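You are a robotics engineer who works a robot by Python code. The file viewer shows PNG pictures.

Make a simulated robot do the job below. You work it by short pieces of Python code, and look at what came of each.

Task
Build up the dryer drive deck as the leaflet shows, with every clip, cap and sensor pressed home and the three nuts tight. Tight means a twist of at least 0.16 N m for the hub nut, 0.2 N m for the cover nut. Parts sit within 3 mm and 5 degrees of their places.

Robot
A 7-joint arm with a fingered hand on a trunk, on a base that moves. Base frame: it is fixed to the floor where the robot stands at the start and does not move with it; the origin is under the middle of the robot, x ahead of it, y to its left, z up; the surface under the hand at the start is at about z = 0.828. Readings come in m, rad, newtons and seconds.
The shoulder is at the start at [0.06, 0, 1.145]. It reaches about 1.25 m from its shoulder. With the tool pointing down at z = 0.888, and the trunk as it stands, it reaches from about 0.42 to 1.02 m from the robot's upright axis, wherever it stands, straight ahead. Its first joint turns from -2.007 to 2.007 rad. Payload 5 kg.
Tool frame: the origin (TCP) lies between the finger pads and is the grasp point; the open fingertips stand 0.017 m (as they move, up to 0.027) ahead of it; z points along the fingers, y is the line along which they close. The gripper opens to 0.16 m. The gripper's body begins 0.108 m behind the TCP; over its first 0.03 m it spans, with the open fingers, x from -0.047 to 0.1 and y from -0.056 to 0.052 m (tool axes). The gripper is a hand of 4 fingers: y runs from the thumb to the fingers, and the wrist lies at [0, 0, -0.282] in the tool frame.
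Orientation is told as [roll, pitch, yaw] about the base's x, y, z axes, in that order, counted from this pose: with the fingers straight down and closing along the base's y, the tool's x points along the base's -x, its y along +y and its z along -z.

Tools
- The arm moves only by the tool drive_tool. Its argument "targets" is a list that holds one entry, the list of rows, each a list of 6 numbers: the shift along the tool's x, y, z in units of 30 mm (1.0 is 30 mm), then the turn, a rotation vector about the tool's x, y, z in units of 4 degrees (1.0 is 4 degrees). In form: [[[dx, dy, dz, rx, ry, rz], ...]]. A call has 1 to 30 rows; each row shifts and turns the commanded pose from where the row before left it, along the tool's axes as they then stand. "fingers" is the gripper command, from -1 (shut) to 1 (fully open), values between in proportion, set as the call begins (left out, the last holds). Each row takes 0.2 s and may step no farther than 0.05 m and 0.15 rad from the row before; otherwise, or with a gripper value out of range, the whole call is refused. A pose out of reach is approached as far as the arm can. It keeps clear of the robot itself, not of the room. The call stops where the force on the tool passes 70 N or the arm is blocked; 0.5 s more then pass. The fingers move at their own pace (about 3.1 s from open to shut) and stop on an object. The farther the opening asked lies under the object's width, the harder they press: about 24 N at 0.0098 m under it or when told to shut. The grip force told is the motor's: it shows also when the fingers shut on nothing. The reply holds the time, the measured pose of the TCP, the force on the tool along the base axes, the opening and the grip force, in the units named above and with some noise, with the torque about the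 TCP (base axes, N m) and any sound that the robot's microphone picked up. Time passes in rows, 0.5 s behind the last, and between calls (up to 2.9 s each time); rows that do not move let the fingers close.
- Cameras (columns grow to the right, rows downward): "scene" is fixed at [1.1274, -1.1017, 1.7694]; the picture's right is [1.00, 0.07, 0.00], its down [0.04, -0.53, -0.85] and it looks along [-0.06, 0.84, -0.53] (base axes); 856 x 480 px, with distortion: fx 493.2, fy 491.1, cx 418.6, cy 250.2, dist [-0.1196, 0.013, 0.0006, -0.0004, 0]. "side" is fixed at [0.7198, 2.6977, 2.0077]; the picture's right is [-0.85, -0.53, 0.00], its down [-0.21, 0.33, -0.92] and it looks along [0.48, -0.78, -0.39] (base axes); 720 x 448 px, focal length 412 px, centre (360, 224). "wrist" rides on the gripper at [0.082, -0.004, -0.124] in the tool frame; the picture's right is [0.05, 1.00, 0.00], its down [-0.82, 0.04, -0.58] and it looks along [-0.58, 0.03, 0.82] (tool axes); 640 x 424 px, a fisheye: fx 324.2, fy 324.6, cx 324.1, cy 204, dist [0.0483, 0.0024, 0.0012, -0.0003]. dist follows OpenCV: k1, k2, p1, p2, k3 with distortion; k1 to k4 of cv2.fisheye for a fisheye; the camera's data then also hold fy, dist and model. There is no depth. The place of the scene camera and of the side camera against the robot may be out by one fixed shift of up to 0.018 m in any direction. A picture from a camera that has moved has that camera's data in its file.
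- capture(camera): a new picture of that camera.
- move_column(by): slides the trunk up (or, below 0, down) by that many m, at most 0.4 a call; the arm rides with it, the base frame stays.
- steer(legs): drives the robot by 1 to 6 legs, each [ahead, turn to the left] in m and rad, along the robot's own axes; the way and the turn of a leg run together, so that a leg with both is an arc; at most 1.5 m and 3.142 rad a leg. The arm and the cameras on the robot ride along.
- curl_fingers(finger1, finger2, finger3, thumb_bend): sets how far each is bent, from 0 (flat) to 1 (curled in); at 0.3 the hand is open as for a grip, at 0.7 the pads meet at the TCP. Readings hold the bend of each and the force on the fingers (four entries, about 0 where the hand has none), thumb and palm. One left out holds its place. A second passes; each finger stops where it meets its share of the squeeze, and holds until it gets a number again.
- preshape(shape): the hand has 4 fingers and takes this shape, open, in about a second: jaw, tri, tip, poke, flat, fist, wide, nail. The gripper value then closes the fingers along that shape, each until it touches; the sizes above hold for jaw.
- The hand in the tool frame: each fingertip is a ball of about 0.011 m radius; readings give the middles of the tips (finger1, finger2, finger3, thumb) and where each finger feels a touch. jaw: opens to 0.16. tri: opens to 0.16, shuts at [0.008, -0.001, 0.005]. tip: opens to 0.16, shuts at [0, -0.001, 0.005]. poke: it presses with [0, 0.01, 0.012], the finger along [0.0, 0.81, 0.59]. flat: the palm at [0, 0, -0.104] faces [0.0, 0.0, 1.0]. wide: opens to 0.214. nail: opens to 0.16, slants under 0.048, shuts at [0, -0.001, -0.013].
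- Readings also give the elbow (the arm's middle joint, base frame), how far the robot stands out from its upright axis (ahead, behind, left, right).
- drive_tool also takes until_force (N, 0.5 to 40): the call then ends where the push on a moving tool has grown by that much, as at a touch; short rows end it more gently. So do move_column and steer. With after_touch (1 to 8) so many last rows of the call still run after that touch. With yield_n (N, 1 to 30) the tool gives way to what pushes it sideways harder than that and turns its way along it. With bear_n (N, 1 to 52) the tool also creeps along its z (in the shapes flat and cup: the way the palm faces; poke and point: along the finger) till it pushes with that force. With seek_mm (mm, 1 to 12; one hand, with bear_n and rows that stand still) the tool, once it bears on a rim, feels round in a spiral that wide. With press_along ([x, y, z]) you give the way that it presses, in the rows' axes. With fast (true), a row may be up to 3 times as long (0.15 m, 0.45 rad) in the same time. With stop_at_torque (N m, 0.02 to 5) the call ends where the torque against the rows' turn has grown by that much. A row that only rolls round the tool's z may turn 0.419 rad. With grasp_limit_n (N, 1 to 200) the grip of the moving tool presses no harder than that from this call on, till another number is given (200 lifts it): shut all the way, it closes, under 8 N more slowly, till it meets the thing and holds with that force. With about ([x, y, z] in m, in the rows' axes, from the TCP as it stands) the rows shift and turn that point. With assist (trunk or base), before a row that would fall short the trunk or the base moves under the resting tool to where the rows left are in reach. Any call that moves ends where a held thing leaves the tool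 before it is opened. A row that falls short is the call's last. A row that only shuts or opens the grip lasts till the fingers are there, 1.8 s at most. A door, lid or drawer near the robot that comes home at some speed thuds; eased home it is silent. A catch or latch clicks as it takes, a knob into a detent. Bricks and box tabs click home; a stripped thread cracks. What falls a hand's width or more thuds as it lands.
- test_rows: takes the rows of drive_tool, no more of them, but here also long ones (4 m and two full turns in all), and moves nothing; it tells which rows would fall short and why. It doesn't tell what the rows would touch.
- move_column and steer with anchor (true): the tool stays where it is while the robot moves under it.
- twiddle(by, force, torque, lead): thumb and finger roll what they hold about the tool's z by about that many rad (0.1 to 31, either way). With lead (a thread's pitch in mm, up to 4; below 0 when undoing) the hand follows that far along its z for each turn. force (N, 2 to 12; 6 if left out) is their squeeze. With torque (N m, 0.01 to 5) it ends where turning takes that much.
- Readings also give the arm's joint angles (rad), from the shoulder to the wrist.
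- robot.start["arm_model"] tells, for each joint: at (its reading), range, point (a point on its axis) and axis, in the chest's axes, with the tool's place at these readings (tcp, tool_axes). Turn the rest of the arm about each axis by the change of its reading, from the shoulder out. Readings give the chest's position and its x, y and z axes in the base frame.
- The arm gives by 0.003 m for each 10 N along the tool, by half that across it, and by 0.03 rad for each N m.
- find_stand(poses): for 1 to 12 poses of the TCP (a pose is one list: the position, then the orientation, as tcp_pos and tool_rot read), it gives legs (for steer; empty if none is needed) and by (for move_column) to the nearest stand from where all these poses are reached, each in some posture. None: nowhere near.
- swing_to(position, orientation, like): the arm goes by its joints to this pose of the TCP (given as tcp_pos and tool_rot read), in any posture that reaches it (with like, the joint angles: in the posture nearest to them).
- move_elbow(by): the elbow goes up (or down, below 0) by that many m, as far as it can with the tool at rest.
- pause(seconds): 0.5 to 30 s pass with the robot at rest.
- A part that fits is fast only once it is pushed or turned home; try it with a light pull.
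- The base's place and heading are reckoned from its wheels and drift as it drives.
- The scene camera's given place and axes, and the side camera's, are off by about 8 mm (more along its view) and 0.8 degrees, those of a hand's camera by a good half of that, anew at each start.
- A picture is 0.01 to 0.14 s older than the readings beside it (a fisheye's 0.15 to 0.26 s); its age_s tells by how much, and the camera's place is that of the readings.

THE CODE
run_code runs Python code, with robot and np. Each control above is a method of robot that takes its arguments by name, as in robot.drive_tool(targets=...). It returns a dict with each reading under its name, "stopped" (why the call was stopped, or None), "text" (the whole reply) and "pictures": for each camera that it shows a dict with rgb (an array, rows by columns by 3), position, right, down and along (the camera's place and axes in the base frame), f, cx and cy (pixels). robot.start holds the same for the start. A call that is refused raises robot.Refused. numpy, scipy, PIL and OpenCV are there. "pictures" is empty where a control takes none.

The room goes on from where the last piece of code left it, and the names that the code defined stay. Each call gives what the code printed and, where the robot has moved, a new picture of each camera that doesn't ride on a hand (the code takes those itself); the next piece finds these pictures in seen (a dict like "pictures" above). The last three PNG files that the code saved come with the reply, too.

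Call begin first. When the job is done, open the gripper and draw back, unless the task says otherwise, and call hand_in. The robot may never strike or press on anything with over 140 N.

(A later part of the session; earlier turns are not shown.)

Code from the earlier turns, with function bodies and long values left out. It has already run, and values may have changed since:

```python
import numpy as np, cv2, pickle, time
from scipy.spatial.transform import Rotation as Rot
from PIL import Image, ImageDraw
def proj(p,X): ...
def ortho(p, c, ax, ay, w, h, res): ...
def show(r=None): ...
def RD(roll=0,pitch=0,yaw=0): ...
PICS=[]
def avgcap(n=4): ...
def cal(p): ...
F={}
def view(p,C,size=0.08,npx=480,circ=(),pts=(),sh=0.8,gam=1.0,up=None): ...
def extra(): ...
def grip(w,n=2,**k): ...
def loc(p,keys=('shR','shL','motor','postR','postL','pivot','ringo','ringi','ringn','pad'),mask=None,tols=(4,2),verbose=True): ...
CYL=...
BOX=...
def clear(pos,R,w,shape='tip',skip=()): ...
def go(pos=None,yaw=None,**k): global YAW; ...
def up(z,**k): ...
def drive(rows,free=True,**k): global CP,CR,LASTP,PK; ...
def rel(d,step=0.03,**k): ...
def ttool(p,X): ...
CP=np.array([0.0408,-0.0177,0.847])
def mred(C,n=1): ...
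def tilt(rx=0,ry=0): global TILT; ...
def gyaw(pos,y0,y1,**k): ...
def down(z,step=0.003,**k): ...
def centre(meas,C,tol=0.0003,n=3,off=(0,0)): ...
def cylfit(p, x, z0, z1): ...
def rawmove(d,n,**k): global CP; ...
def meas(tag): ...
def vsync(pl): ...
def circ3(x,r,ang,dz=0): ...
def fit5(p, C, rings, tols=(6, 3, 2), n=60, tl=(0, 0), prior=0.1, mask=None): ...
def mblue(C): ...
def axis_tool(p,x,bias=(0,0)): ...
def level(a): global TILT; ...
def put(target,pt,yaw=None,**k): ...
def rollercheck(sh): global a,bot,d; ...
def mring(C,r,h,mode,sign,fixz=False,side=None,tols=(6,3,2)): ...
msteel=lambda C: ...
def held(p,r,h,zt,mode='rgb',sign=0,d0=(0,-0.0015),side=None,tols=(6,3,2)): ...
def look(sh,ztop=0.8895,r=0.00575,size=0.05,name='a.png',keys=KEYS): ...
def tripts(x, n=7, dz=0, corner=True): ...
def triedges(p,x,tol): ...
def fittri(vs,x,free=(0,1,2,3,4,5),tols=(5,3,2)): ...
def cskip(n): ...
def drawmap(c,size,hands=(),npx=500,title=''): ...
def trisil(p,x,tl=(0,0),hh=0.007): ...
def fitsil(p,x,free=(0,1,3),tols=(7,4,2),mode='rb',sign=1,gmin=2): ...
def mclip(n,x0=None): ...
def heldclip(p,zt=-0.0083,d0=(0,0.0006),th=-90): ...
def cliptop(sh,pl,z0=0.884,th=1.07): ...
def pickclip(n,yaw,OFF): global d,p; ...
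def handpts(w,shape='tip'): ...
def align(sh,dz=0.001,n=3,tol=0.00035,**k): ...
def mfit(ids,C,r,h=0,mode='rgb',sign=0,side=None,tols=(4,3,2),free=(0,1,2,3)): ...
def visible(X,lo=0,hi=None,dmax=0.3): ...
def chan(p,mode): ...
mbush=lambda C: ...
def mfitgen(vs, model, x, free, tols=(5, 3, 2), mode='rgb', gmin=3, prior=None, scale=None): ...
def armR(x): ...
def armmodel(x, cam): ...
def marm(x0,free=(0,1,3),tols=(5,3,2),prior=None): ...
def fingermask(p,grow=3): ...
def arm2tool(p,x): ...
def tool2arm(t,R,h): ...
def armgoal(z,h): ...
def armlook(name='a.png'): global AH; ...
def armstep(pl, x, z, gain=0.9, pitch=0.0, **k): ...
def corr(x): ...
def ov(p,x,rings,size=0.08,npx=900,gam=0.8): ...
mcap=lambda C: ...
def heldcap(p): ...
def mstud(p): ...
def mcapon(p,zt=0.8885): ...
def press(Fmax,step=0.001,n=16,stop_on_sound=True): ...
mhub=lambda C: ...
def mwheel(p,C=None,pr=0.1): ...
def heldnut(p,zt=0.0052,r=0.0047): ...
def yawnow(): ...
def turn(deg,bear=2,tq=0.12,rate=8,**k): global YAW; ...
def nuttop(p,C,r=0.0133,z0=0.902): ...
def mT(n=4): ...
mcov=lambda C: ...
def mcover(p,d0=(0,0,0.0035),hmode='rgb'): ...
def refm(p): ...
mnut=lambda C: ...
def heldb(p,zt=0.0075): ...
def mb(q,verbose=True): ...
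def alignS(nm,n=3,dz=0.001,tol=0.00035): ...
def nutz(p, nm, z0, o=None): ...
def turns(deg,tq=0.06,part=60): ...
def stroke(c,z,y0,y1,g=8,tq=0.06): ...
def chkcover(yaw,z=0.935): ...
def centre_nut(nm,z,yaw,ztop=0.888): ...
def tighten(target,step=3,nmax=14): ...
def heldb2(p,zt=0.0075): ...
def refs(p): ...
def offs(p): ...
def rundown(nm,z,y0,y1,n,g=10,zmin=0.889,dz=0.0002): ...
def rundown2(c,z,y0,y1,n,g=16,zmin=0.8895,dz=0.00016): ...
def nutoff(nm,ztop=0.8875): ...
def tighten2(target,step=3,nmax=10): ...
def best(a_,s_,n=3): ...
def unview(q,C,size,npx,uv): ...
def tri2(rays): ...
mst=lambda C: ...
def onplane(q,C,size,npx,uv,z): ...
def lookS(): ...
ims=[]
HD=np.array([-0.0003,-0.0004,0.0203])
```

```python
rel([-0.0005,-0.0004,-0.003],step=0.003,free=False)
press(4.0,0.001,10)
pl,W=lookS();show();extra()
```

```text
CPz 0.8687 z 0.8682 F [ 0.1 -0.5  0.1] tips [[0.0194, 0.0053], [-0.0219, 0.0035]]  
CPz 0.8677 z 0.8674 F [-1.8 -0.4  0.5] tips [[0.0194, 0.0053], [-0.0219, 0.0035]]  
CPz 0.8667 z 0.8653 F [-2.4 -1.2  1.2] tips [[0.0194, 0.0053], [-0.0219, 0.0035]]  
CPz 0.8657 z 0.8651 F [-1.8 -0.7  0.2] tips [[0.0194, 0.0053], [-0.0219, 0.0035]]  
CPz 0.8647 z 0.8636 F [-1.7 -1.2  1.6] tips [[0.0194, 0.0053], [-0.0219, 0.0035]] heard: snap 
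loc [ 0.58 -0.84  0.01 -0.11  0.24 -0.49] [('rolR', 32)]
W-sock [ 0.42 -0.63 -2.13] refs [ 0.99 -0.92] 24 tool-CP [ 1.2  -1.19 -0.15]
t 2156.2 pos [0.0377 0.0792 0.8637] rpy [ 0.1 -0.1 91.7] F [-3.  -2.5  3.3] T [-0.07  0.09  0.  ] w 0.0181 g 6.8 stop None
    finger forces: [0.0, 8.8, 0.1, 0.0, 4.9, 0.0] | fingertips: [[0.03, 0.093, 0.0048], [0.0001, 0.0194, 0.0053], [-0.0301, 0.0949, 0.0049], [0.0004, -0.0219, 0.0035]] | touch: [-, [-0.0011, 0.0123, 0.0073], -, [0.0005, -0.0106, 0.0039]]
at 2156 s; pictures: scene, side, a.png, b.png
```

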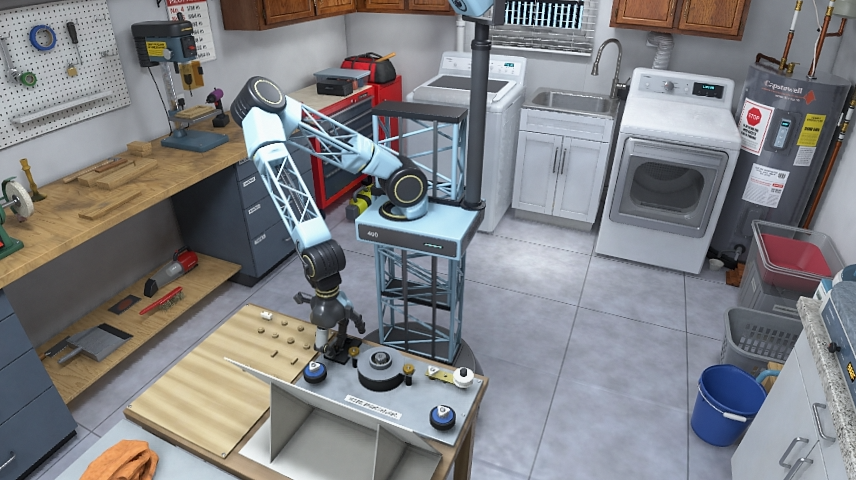

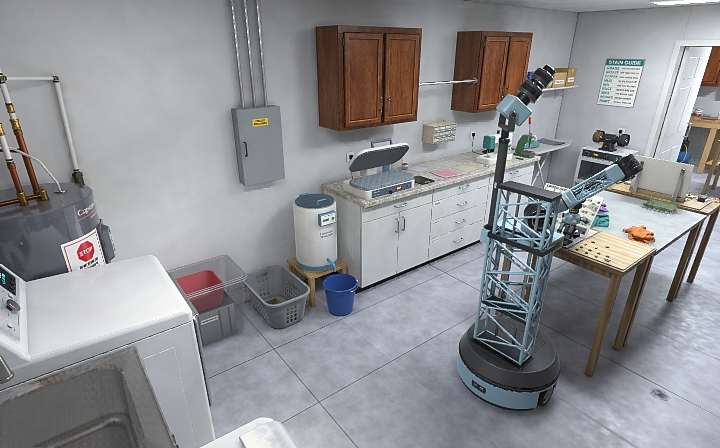

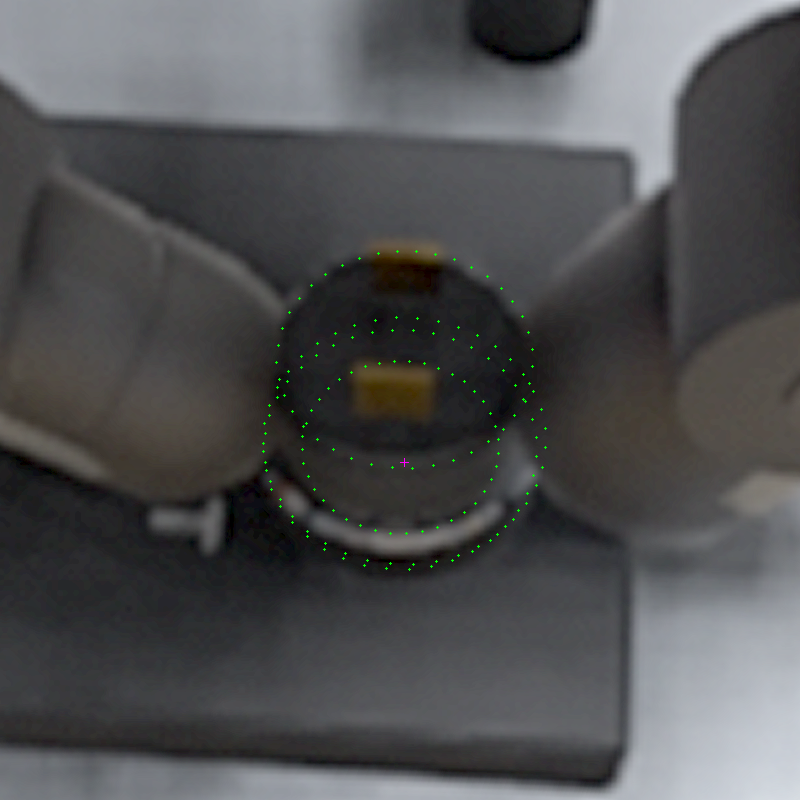

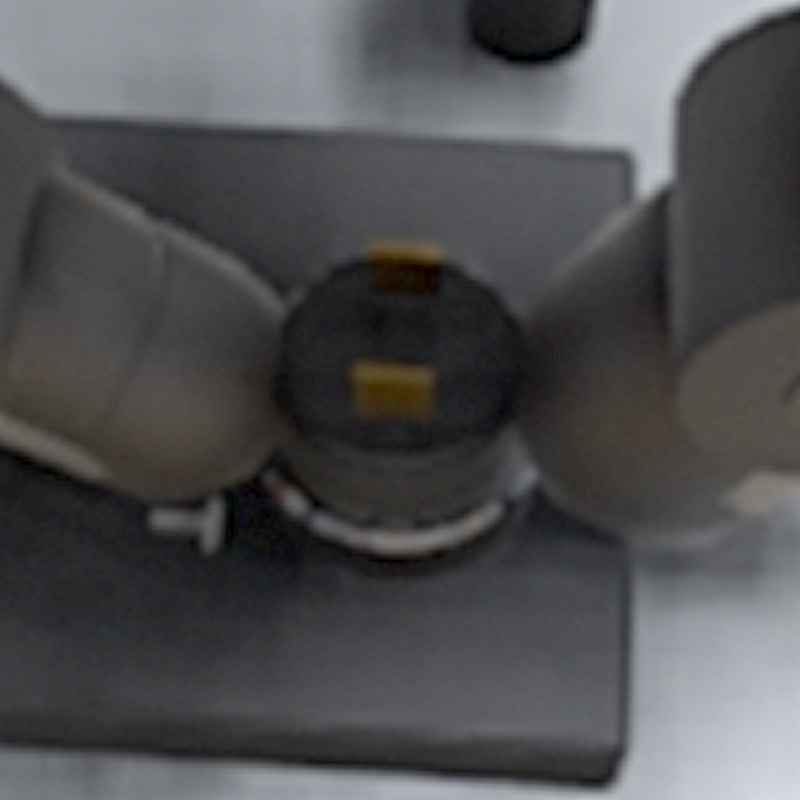

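```python
rel([-0.0005,-0.0004,0],free=False)
press(6.0,0.001,3,stop_on_sound=False)
rel([0,0,0.0015],free=False);show()
grip(0.038,n=4,grasp_limit_n=200,free=False);show();extra()
pa=cal(avgcap(3))
up(0.905);show()
pb=cal(avgcap(3))
C=F['sockS']+[0,0,0.008]
Image.fromarray(np.hstack([view(pa,C,0.06,600,gam=0.6),view(pb,C,0.06,600,gam=0.6)])).save('a.png')
```

```text
CPz 0.8637 z 0.8633 F [-1.4 -3.1  5.2] tips [[0.0194, 0.0053], [-0.0219, 0.0035]]  
CPz 0.8627 z 0.8639 F [-1.6 -1.8  5.8] tips [[0.0194, 0.0053], [-0.0219, 0.0035]]  
CPz 0.8617 z 0.8635 F [-0.9 -1.3  8.3] tips [[0.0194, 0.0053], [-0.0219, 0.0035]]  
t 2159.0 pos [0.0371 0.0791 0.8637] rpy [ 0.2  0.  91.6] F [-0.4 -2.4  5.4] T [-0.01  0.04 -0.03] w 0.0188 g 6.4 stop None
t 2162.1 pos [0.0371 0.079  0.8641] rpy [ 0.   0.  91.7] F [ 0.6 -0.2  0.1] T [ 0.02  0.02 -0.03] w 0.0374 g 0.2 stop None
    finger forces: [0.0, 0.0, 0.0, 0.0, 0.1, 0.0] | fingertips: [[0.0295, 0.1255, -0.015], [0.0001, 0.0292, 0.0061], [-0.0304, 0.1244, -0.0147], [-0.0005, -0.0319, 0.0038]]
t 2163.4 pos [0.0371 0.0788 0.9042] rpy [-0.1  0.1 91.7] F [-0.2  0.3 -0.2] T [ 0.01  0.03 -0.03] w 0.0374 g 0.0 stop None
at 2164 s; pictures: scene, side, a.png
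```

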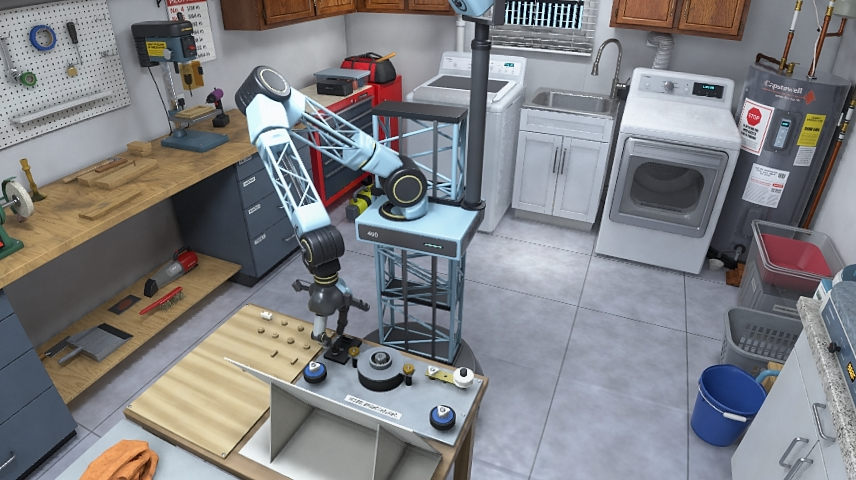

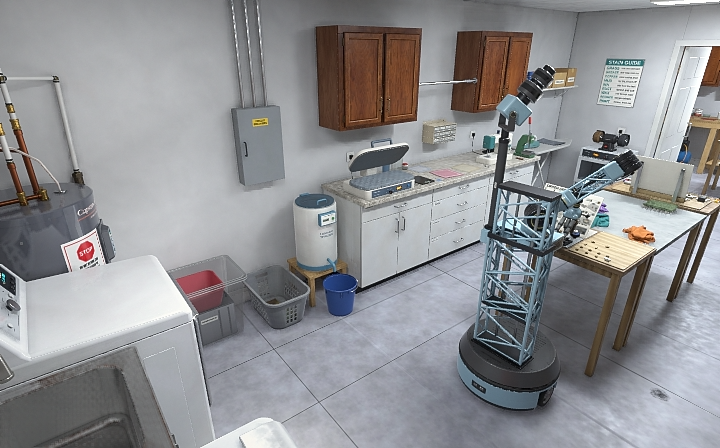

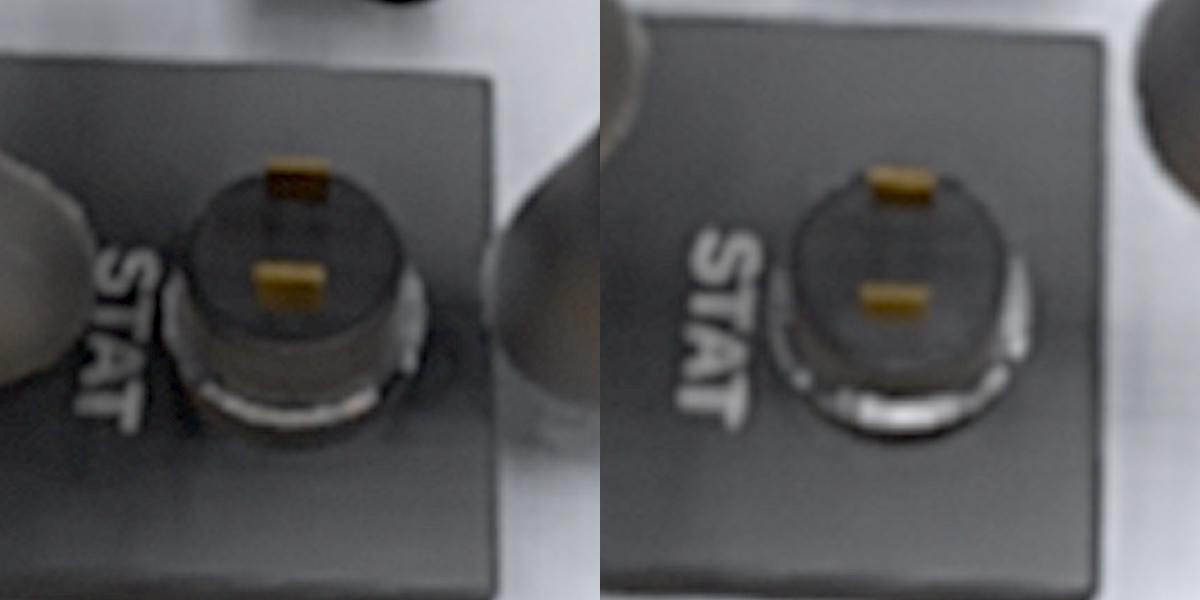

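```python
print(CYL); print(BOX)
go([-0.0164,0.0787,0.915],91.1);show()
pF1=cal(avgcap(4))
go([-0.0164,0.0787,0.875],91.1);show()
pF2=cal(avgcap(4))
C=F['sockF']
Image.fromarray(np.hstack([ortho(q,C,[1,0,0],[0,-1,0],0.06,0.07,0.0001) for q in (pF1,pF2)])).save('a.png')
Image.fromarray(pF2['rgb']).save('b.png')
```

```text
{'shR': [np.float64(0.1367911727751339), np.float64(0.08117866951646423), 0.009, 0.8905], 'shL': [np.float64(0.13024682374149613), np.float64(0.4317297450430176), 0.009, 0.8905], 'motor': [np.float64(0.045938361030203205), np.float64(0.22472006854170629), 0.006, 0.898], 'postR': (np.float64(0.04746760566415231), np.float64(0.14654822407488735), 0.0045, 0.893), 'postL': (np.float64(0.044390848423675126), np.float64(0.3028110223541317), 0.0045, 0.893), 'pivot': [np.float64(-0.0015945620804552986), np.float64(0.3490873943067556), 0.006, 0.863], 'pin': [-0.0022, 0.383, 0.007, 0.856], 'pad': [np.float64(-0.0031284986389471226), np.float64(0.43119653523449186), 0.009, 0.845], 'ring': [0.0459, 0.2247, 0.061, 0.871], 'peg1': [-0.016, -0.019, 0.009, 0.84], 'peg2': [-0.016, -0.075, 0.009, 0.84], 'peg3': [-0.014, -0.135, 0.009, 0.84], 'peg4': [np.float64(0.04081370371951454), np.float64(-0.01771147136756757), 0.009, 0.84], 'sockS': [np.float64(0.038154574729399024), np.float64(0.0789367554102411), 0.0125, 0.847], 'wR': [np.float64(0.1367911727751339), np.float64(0.08117866951646423), 0.016, 0.846], 'peg5': [np.float64(0.04191286838041631), np.float64(-0.0726407245143392), 0.009, 0.84], 'wL': [np.float64(0.13024682374149613), np.float64(0.4317297450430176), 0.016, 0.846], 'peg6': [np.float64(0.1826787063269209), np.float64(-0.1148729546645055), 0.009, 0.84], 'rolR': [np.float64(0.1367911727751339), np.float64(0.08117866951646423), 0.03, 0.871], 'peg7': [np.float64(0.18091478847787398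), np.float64(-0.024945954395509867), 0.01, 0.84], 'rolL': [np.float64(0.13024682374149613), np.float64(0.4317297450430176), 0.03, 0.871], 'peg8': [np.float64(0.042787514407355856), np.float64(-0.12733641097766288), 0.009, 0.84], 'peg9': [np.float64(0.0438752865372784), np.float64(-0.17908983051009586), 0.009, 0.84], 'stud': (-0.003, 0.431, 0.009, 0.89), 'pul': (np.float64(-0.0022), np.float64(0.4297), 0.025, 0.873), 'hub': (np.float64(0.045938361030203205), np.float64(0.22472006854170629), 0.013, 0.883), 'hubnut': (np.float64(0.045938361030203205), np.float64(0.22472006854170629), 0.0137, 0.899), 'cover': (np.float64(0.045938361030203205), np.float64(0.22472006854170629), 0.061, 0.874), 'collar': (np.float64(0.045938361030203205), np.float64(0.22472006854170629), 0.0285, 0.8905), 'nutL': (np.float64(0.044390848423675126), np.float64(0.3028110223541317), 0.014, 0.889), 'nutR': (np.float64(0.04746760566415231), np.float64(0.14654822407488735), 0.014, 0.889)}
{'block': [-0.036, 0.06, 0.051, 0.118, 0.843], 'rail1': [0.09, 0.116, -0.014, -0.006, 0.836], 'rail2': [0.091, 0.117, -0.085, -0.077, 0.836], 'sockF': [-0.025, -0.008, 0.063, 0.095, 0.847], 'fuse': [-0.0195, -0.006, -0.222, -0.185, 0.845], 'lbase': [0.197, 0.42, 0.044, 0.47, 0.826], 'armd': [-0.017, 0.013, 0.333, 0.445, 0.849], 'ears': [0.03, 0.062, 0.129, 0.321, 0.874]}
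t 2164.8 pos [-0.0165  0.0797  0.9135] rpy [-0.1  0.2 91.1] F [0.1 0.9 0. ] T [-0.03 -0.01  0.04] w 0.0374 g 0.0 stop None
t 2166.2 pos [-0.0163  0.079   0.8755] rpy [-0.1  0.1 91.2] F [ 0.7 -1.   0.3] T [0.02 0.02 0.02] w 0.0374 g 0.0 stop None
at 2167 s; pictures: scene, side, a.png, b.png
```

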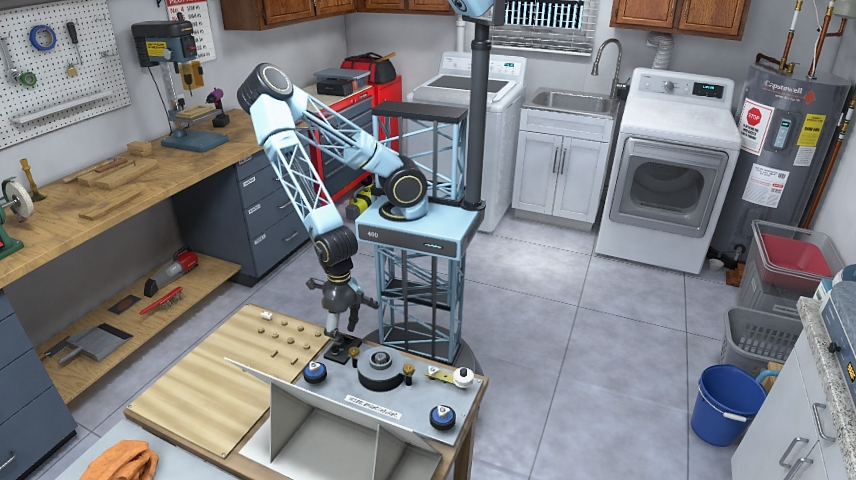

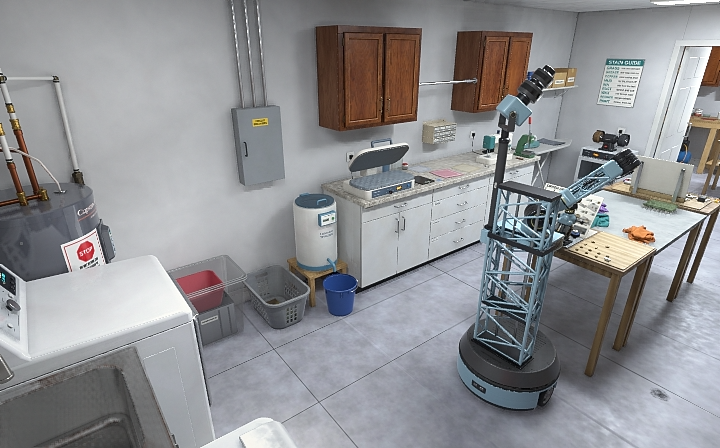

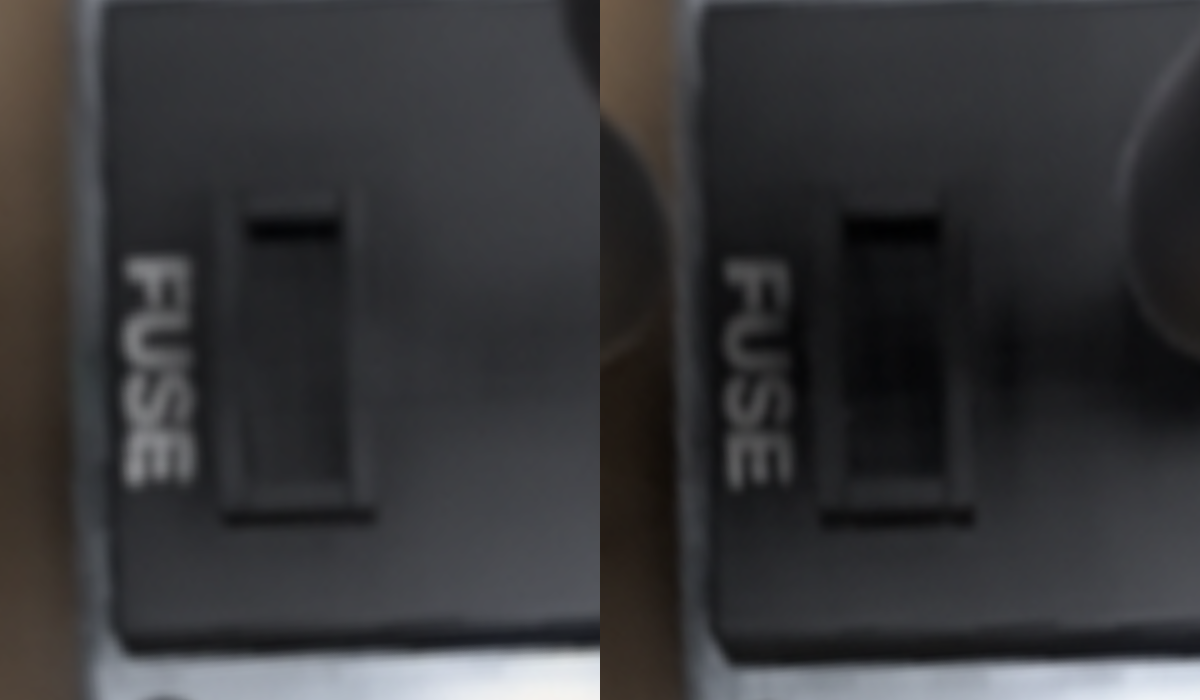

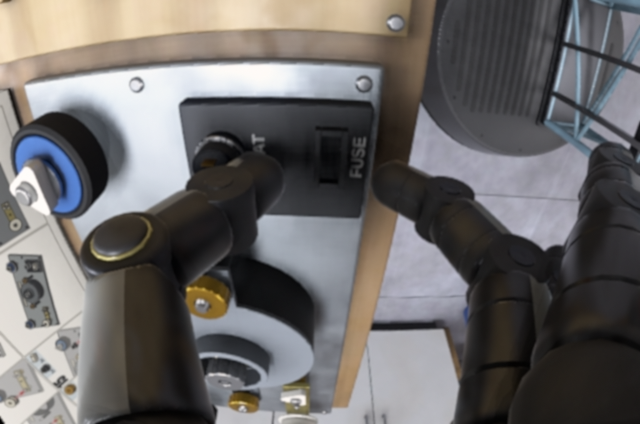

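```python
CYL['stat']=(0.0385,0.079,0.011,0.8695);CYL.pop('sockS',None)
for z in (0.875,0.865,0.86,0.855):
    print(z,[ (w,clear(np.array([-0.0164,0.0787,z]),RD(0,0,91.1),w,skip=('sockF','block'))) for w in (0.011,0.025)])
up(0.925)
go([-0.0128,-0.2037,0.925],91.1);show()
g1=cal(avgcap(3))
go([-0.0128,-0.2037,0.878],91.1);show()
g2=cal(avgcap(4))
C=F['fuse']
Image.fromarray(np.hstack([ortho(q,C,[1,0,0],[0,-1,0],0.05,0.07,0.0001) for q in (g1,g2)])).save('a.png')
Image.fromarray(g2['rgb']).save('b.png')
```

```text
0.875 [(0.011, (np.float64(0.010942472821530885), 'stat')), (0.025, (np.float64(0.00476658822974794), 'stat'))]
0.865 [(0.011, (np.float64(0.005867949443900129), 'stat')), (0.025, (np.float64(0.0008387542301397204), 'stat'))]
0.86 [(0.011, (np.float64(0.002525852554767158), 'stat')), (0.025, (np.float64(-0.0024508728826755453), 'stat'))]
0.855 [(0.011, (np.float64(6.882736483822607e-05), 'stat')), (0.025, (np.float64(-0.006071311987910093), 'stat'))]
t 2170.0 pos [-0.0091 -0.2044  0.9246] rpy [-0.1 -0.1 91.3] F [0.2 0.6 0.1] T [ 0.02  0.02 -0.01] w 0.0374 g 0.2 stop None
t 2171.3 pos [-0.0134 -0.205   0.8782] rpy [ 0.  0. 91.] F [ 0.3  0.1 -0.7] T [-0.03 -0.   -0.01] w 0.0374 g 0.1 stop None
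at 2172 s; pictures: scene, side, a.png, b.png
```

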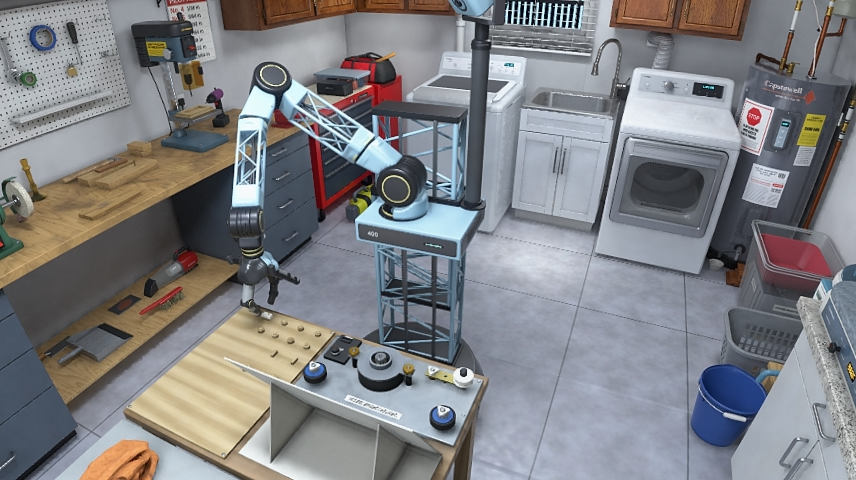

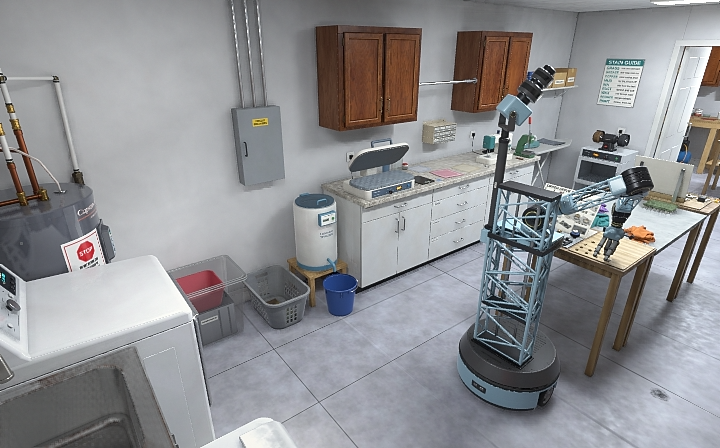

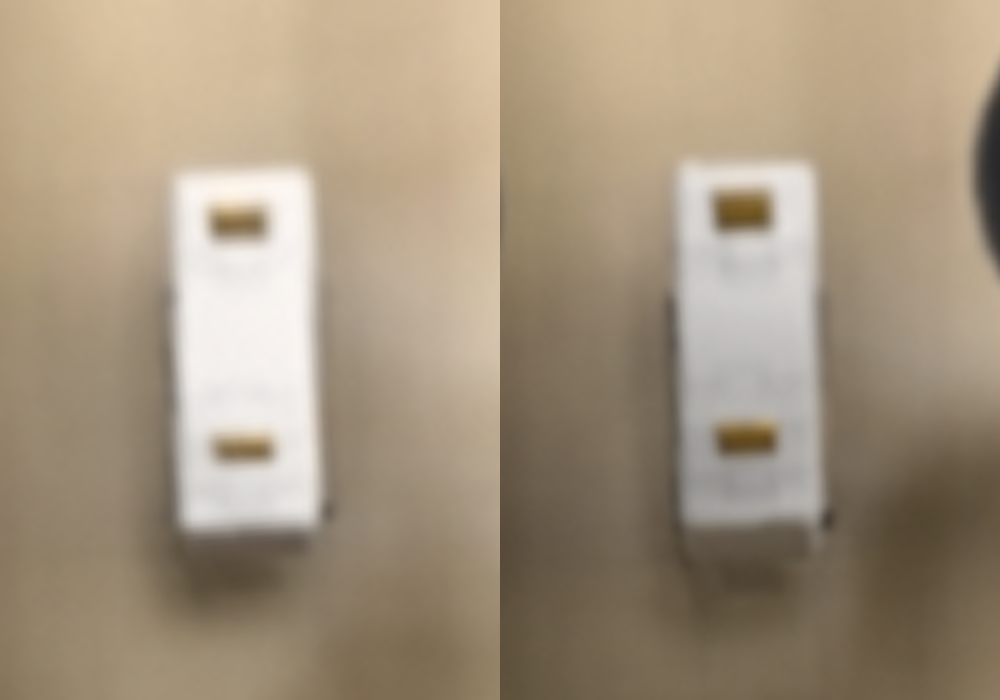

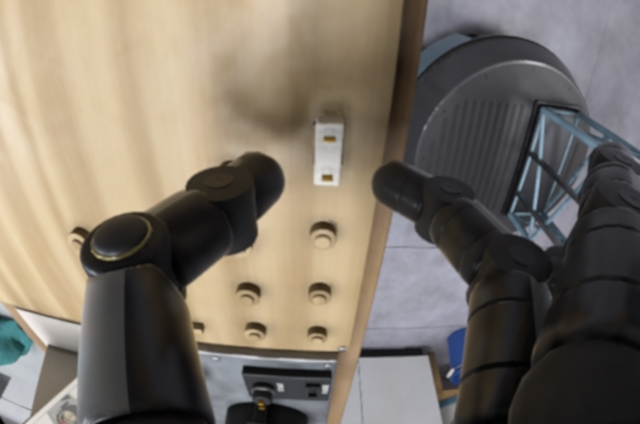

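```python
CYL['stat']=(0.0385,0.079,0.0108,0.8625);BOX['tabs']=[0.035,0.042,0.072,0.086,0.8695]
for yw in (91.1,-88.9):
  for z in (0.865,0.862,0.859):
    print(yw,z,[ (w,np.round(clear(np.array([-0.0164,0.0787,z]),RD(0,0,yw),w,skip=('sockF','block'))[0]*1000,1),clear(np.array([-0.0164,0.0787,z]),RD(0,0,yw),w,skip=('sockF','block'))[1]) for w in (0.011,0.02,0.025)])
# best side views of the fuse
c=[]
for i,q in enumerate(PICS):
    try:
        q=cal(q)
    except Exception: continue
    v=F['fuse']-q['position'];D=np.linalg.norm(v)
    if v@q['along']/D<0.6: continue
    uv=proj(q,F['fuse'])[0]
    if not(20<uv[0]<620 and 15<uv[1]<410): continue
    c.append((i,round(D,3),round(np.degrees(np.arctan2(-v[2],np.hypot(*v[:2])))),round(np.degrees(np.arctan2(v[1],v[0])))))
c=[x for x in c if x[1]<0.26];print(c)
```

```text
91.1 0.865 [(0.011, np.float64(10.1), 'stat'), (0.02, np.float64(5.8), 'stat'), (0.025, np.float64(3.5), 'stat')]
91.1 0.862 [(0.011, np.float64(9.0), 'stat'), (0.02, np.float64(5.0), 'stat'), (0.025, np.float64(2.5), 'stat')]
91.1 0.859 [(0.011, np.float64(6.7), 'stat'), (0.02, np.float64(3.6), 'stat'), (0.025, np.float64(1.6), 'stat')]
-88.9 0.865 [(0.011, np.float64(2.1), 'rolR'), (0.02, np.float64(2.1), 'rolR'), (0.025, np.float64(2.1), 'rolR')]
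-88.9 0.862 [(0.011, np.float64(0.9), 'rolR'), (0.02, np.float64(0.9), 'rolR'), (0.025, np.float64(0.9), 'rolR')]
-88.9 0.859 [(0.011, np.float64(0.3), 'rolR'), (0.02, np.float64(0.3), 'rolR'), (0.025, np.float64(0.1), 'stat')]
[(21, np.float64(0.232), 55, -48), (27, np.float64(0.229), 58, -80), (32, np.float64(0.141), 55, 15), (33, np.float64(0.171), 43, -51), (132, np.float64(0.134), 60, 134), (133, np.float64(0.123), 57, 133), (134, np.float64(0.123), 57, 133), (135, np.float64(0.123), 57, 133), (136, np.float64(0.121), 57, 134), (137, np.float64(0.125), 58, 134), (143, np.float64(0.211), 37, -171), (144, np.float64(0.213), 37, -171), (145, np.float64(0.2), 32, -171), (146, np.float64(0.2), 32, -171), (147, np.float64(0.199), 32, -171), (148, np.float64(0.198), 30, -171), (149, np.float64(0.199), 31, -171), (150, np.float64(0.2), 31, -171), (151, np.float64(0.198), 31, -172), (152, np.float64(0.198), 32, -172), (153, np.float64(0.197), 31, -172), (154, np.float64(0.196), 31, -172), (155, np.float64(0.201), 33, -172), (156, np.float64(0.201), 33, -172), (157, np.float64(0.256), 49, -173), (237, np.float64(0.195), 40, -128), (238, np.float64(0.195), 40, -128), (239, np.float64(0.195), 40, -128), (242, np.float64(0.183), 35, -128), (243, np.float64(0.184), 35, -128), (245, np.float64(0.186), 36, -128), (267, np.float64(0.174), 70, -164), (268, np.float64(0.187), 45, 167), (269, np.float64(0.187), 45, 167), (270, np.float64(0.186), 46, 166), (271, np.float64(0.168), 39, 166), (272, np.float64(0.169), 39, 166), (273, np.float64(0.168), 39, 166), (274, np.float64(0.165), 38, 166), (275, np.float64(0.165), 37, 167), (276, np.float64(0.171), 40, 166), (347, np.float64(0.191), 56, 61), (348, np.float64(0.208), 48, 104), (349, np.float64(0.207), 47, 99), (350, np.float64(0.206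), 48, 98), (351, np.float64(0.186), 42, 98), (352, np.float64(0.186), 42, 98), (353, np.float64(0.186), 42, 98), (354, np.float64(0.182), 41, 98), (355, np.float64(0.182), 41, 99), (356, np.float64(0.181), 41, 98), (357, np.float64(0.185), 43, 99), (450, np.float64(0.212), 69, 97), (451, np.float64(0.169), 64, 95)]
at 2172 s; pictures: none, as the robot has not moved
```

```python
def boxpts(c,lx,ly,z,yaw=0,n=8):
    R=Rot.from_euler('z',yaw,degrees=True).as_matrix()
    cs=np.array([[1,1],[1,-1],[-1,-1],[-1,1],[1,1]])*[lx/2,ly/2]
    P=np.vstack([np.linspace(cs[i],cs[i+1],n,endpoint=False) for i in range(4)])
    return np.c_[P,0*P[:,0]]@R.T+[c[0],c[1],z]
def vdots(q,C,size,npx,P,gam=0.8):
    return view(q,C,size,npx,circ=[[*x,1e-7] for x in P],gam=gam)
ims=[]
c0=[-0.0128,-0.2033]
for i in (32,33,134,150,274,356):
    q=cal(PICS[i])
    P=np.vstack([boxpts(c0,0.013,0.036,0.844,1.2),boxpts(c0,0.013,0.036,0.828,1.2,1)])
    ims.append(vdots(q,[*c0,0.838],0.06,450,P))
Image.fromarray(np.vstack([np.hstack(ims[:3]),np.hstack(ims[3:])])).save('a.png')
```

```text
at 2172 s; pictures: a.png
```

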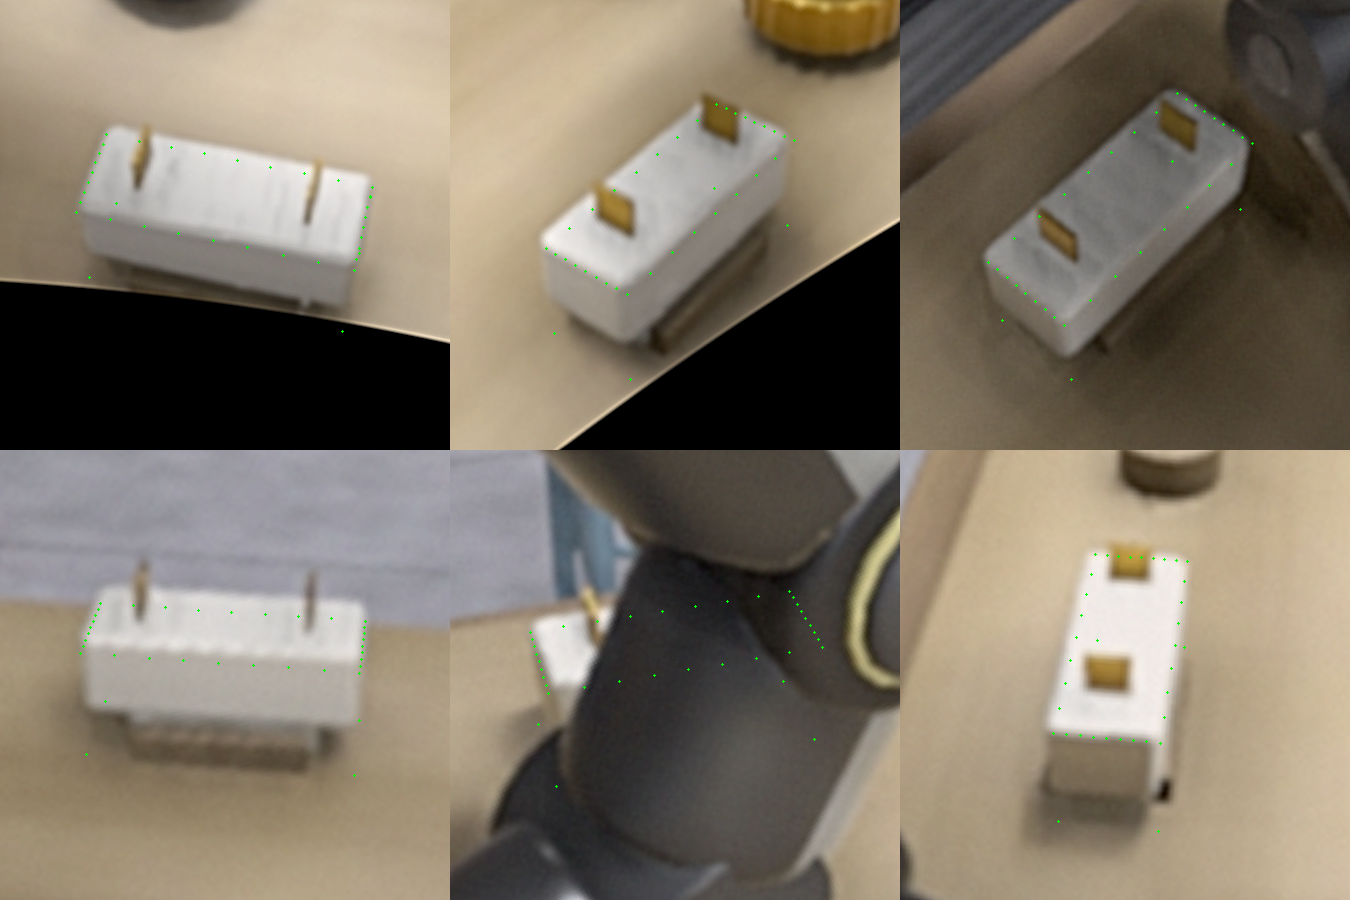

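```python
ZT=0.8452
def edgepos(prof,lo,hi,sign):
    g=np.gradient(cv2.GaussianBlur(prof.astype(np.float32)[:,None],(1,0),0.1,sigmaY=3)[:,0])*sign
    i=lo+np.argmax(g[lo:hi]);a,b,c=g[i-1:i+2];return i+0.5*(a-c)/(a-2*b+c)
def fusefit(q,C,ax,ay):
    # C top centre guess; ax across, ay along; returns centre, angle(deg), width, length
    res=0.0001;im=ortho(q,C,ax,ay,0.03,0.05,res).astype(np.float32)[...,2]
    h,w=im.shape;o=[]
    for r0,r1 in((h//2-165,h//2-125),(h//2+125,h//2+165)):
        pr=im[r0:r1].mean(0);o.append((edgepos(pr,w//2-100,w//2-35,1),edgepos(pr,w//2+35,w//2+100,-1)))
    o=np.array(o);cx=o.mean();ang=np.degrees(np.arctan2(o[1].mean()-o[0].mean(),290))
    ci=int(cx);pr=np.c_[im[:,ci-58:ci-42],im[:,ci+42:ci+58]].mean(1)
    y0,y1=edgepos(pr,h//2-225,h//2-140,1),edgepos(pr,h//2+140,h//2+225,-1)
    return np.array(C)+(cx-w/2)*res*np.array(ax)+((y0+y1)/2-h/2)*res*np.array(ay),ang,np.diff(o).mean()*res,(y1-y0)*res
print(fusefit(g2,[-0.0128,-0.2038,ZT],[1,0,0],[0,-1,0]))
grip(0.028,n=2)
go([-0.0140,-0.2038,0.858],91.1);show()
def lookF():
    q=cal(avgcap(3));c,a,w,l=fusefit(q,[-0.0128,-0.2038,ZT],[1,0,0],[0,-1,0])
    print('fuse',c,round(a,2),round(w,4),round(l,4),'in tool',(ttool(q,c)*1000).round(2))
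    Image.fromarray(vdots(q,[*c[:2],0.84],0.08,700,boxpts(c,0.013,0.036,ZT,a))).save('a.png');return q,c
q,c=lookF()
```

```text
(array([-0.0128, -0.2038,  0.8452]), np.float64(0.897407364033614), np.float64(0.013809595335274935), np.float64(0.03550927936881781))
t 2173.6 pos [-0.0133 -0.2035  0.8598] rpy [ 0.  0. 91.] F [-0.   0.6  0.4] T [-0.02  0.02 -0.02] w 0.0281 g 0.1 stop None
fuse [-0.0128 -0.2042  0.8452] 0.97 0.0137 0.036 in tool [ 0.33 -0.95 14.32]
at 2174 s; pictures: scene, side, a.png
```

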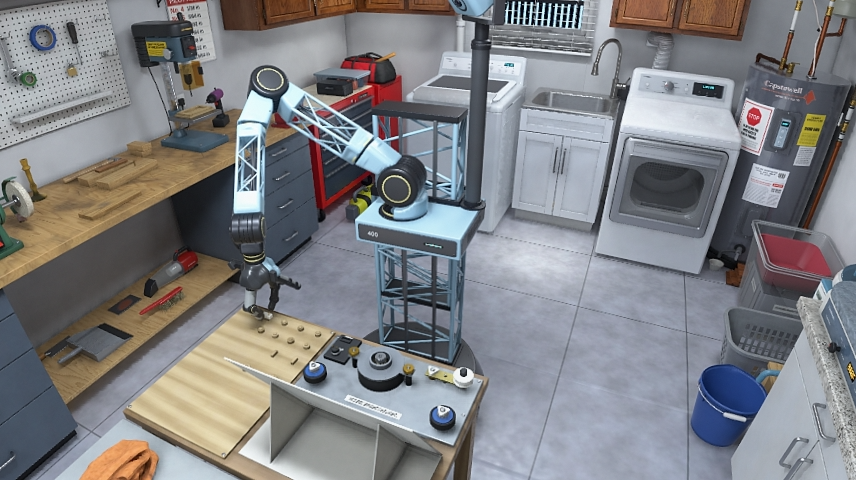

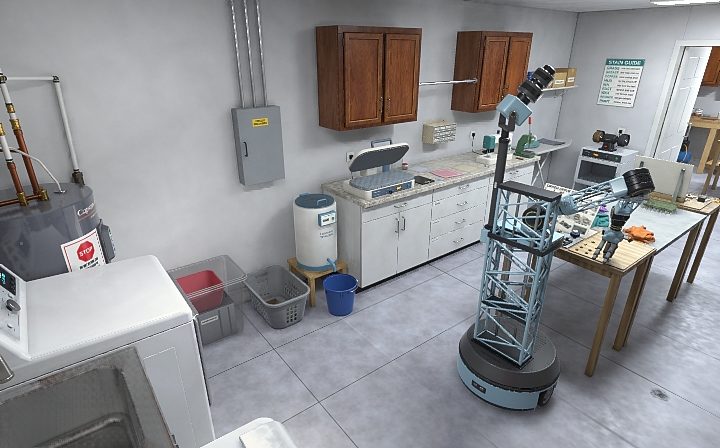

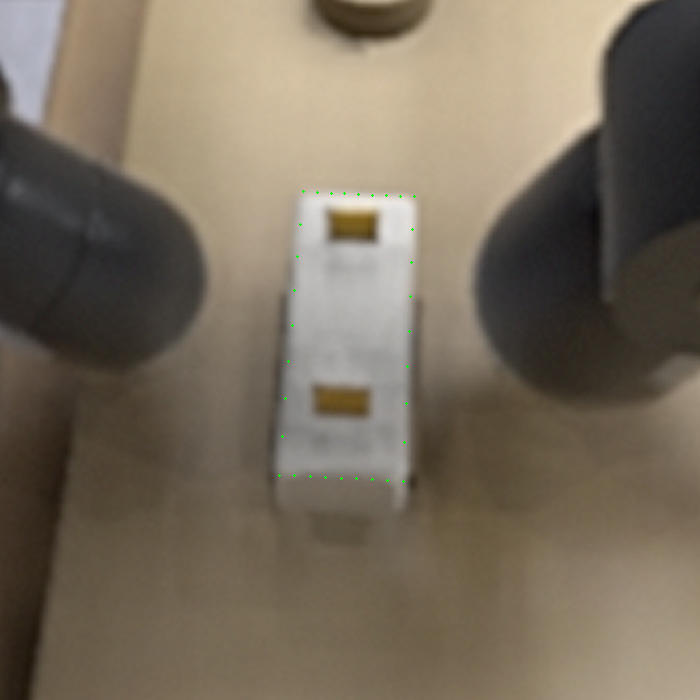

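```python
grip(0.023,n=2)
down(0.851,step=0.003);show()
r=down(0.843,step=0.001,until_force=1.5);show();extra()
q,c=lookF()
Image.fromarray(ortho(q,[-0.0128,-0.2038,0.828],[1,0,0],[0,-1,0],0.08,0.08,0.0001)).save('b.png');print(CP)
```

```text
t 2176.1 pos [-0.0148 -0.203   0.851 ] rpy [ 0.1  0.1 91.2] F [ 1.  -0.4 -0.6] T [-0.02  0.    0.01] w 0.0242 g 0.0 stop None
STOP stopped in row 7: the force on the tool changed by as much as was asked; the commanded pose now lies on the row's line, as far along as the tool got
t 2177.9 pos [-0.0147 -0.2029  0.8458] rpy [ 0.   0.1 91.1] F [-0.3  0.1  1.4] T [-0.01  0.03  0.02] w 0.0242 g 0.1 stop stopped in row 7: the force on the tool changed by as much as was asked; the commanded pose now lies on the row's line, as far along as the tool got
    finger forces: [0.0, 0.8, 0.0, 0.1, 0.1, 0.0] | fingertips: [[0.0302, 0.1255, -0.0158], [0.0002, 0.0218, 0.0052], [-0.0305, 0.1233, -0.0132], [0.0002, -0.0241, 0.0043]] | touch: [-, [-0.0012, 0.0198, 0.0192], -, -] | stopped in row 7: the force on the tool changed by as much as was asked; the commanded pose now lies on the row's line, as far along as the tool got
fuse [-0.0125 -0.2044  0.8452] 0.8 0.0137 0.0359 in tool [ 1.45 -1.69  0.68]
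[-0.0141 -0.2035  0.8458]
at 2178 s; pictures: scene, side, a.png, b.png
```

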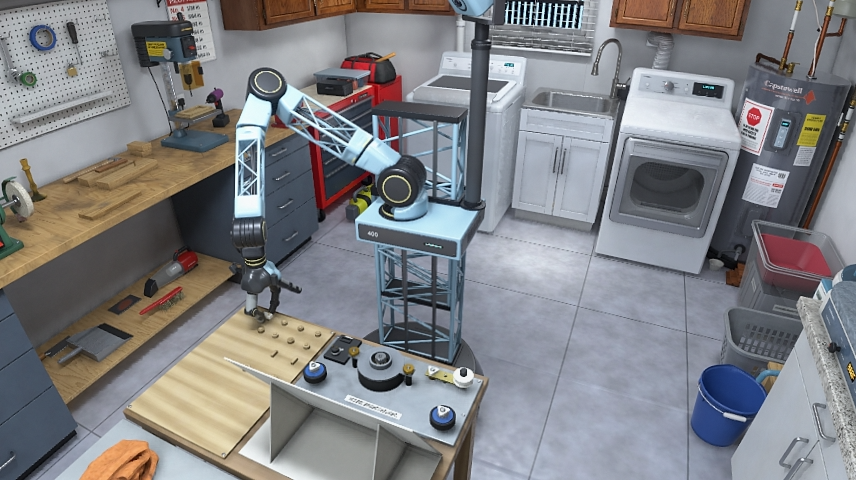

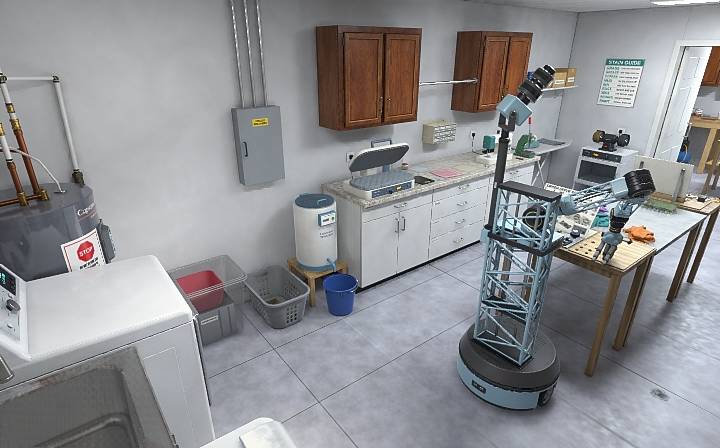

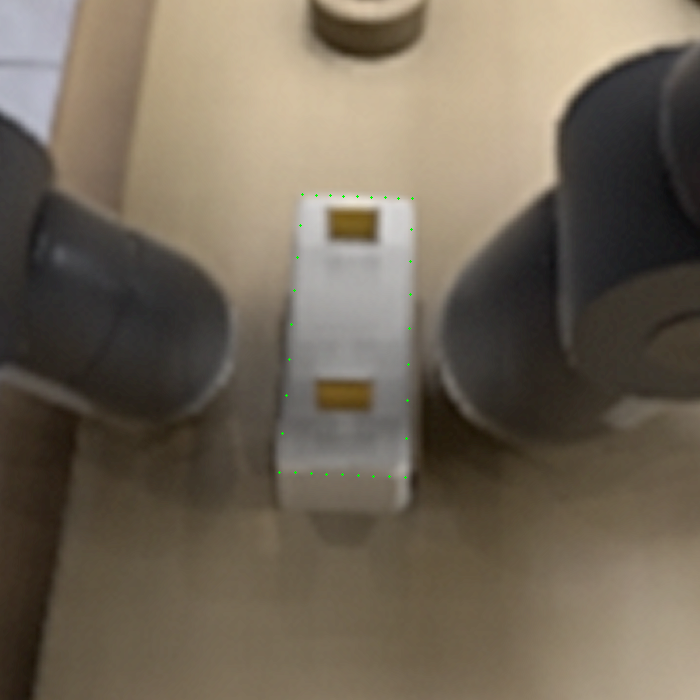

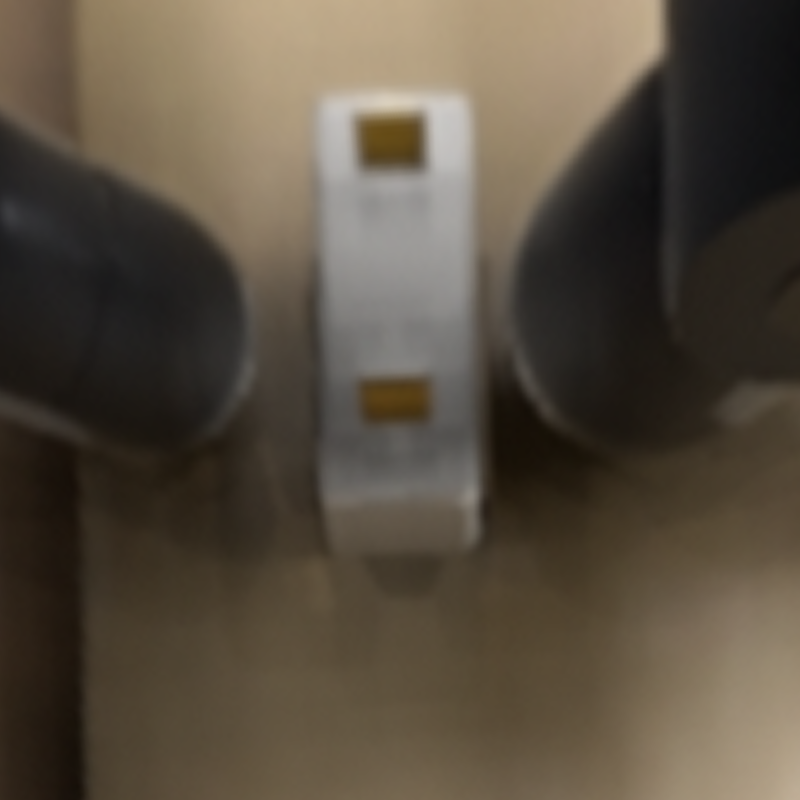

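```python
rel([0.0011,-0.0007,0.0011],free=False);show()
q,c=lookF()
drive([[0]*6]*8,fingers=-1,grasp_limit_n=6,free=False);show();extra()
q0=cal(avgcap(3))
c0,a0,w0,l0=fusefit(q0,[-0.0128,-0.2038,ZT],[1,0,0],[0,-1,0]);print(c0,a0,w0,l0,ttool(q0,c0)*1000)
Image.fromarray(vdots(q0,[*c0[:2],0.84],0.08,700,boxpts(c0,0.013,0.036,ZT,a0))).save('b.png')
```

```text
t 2179.2 pos [-0.0151 -0.2026  0.8476] rpy [ 0.   0.1 91.1] F [-0.7 -0.5  0.3] T [-0.01  0.02 -0.02] w 0.0242 g 0.0 stop None
fuse [-0.0125 -0.2044  0.8452] 1.2 0.0137 0.0359 in tool [ 0.61 -1.12  1.87]
t 2182.3 pos [-0.015  -0.2027  0.8475] rpy [ 0.   0.1 91.1] F [ 0.1 -0.4  0.6] T [-0.01 -0.03 -0.02] w 0.0101 g 6.2 stop None
    finger forces: [0.0, 5.3, 0.0, 0.0, 5.3, 0.0] | fingertips: [[0.03, 0.1024, 0.0023], [-0.0004, 0.0148, 0.006], [-0.0299, 0.1083, -0.001], [0.0004, -0.0181, 0.0037]] | touch: [-, [0.0002, 0.0071, 0.0059], -, [-0.0002, -0.0074, 0.0055]]
[-0.0132 -0.204   0.8452] 0.9571956843985188 0.014029248316772283 0.03618462778180838 [ 0.1815 -0.437   1.8436]
at 2183 s; pictures: scene, side, a.png, b.png
```

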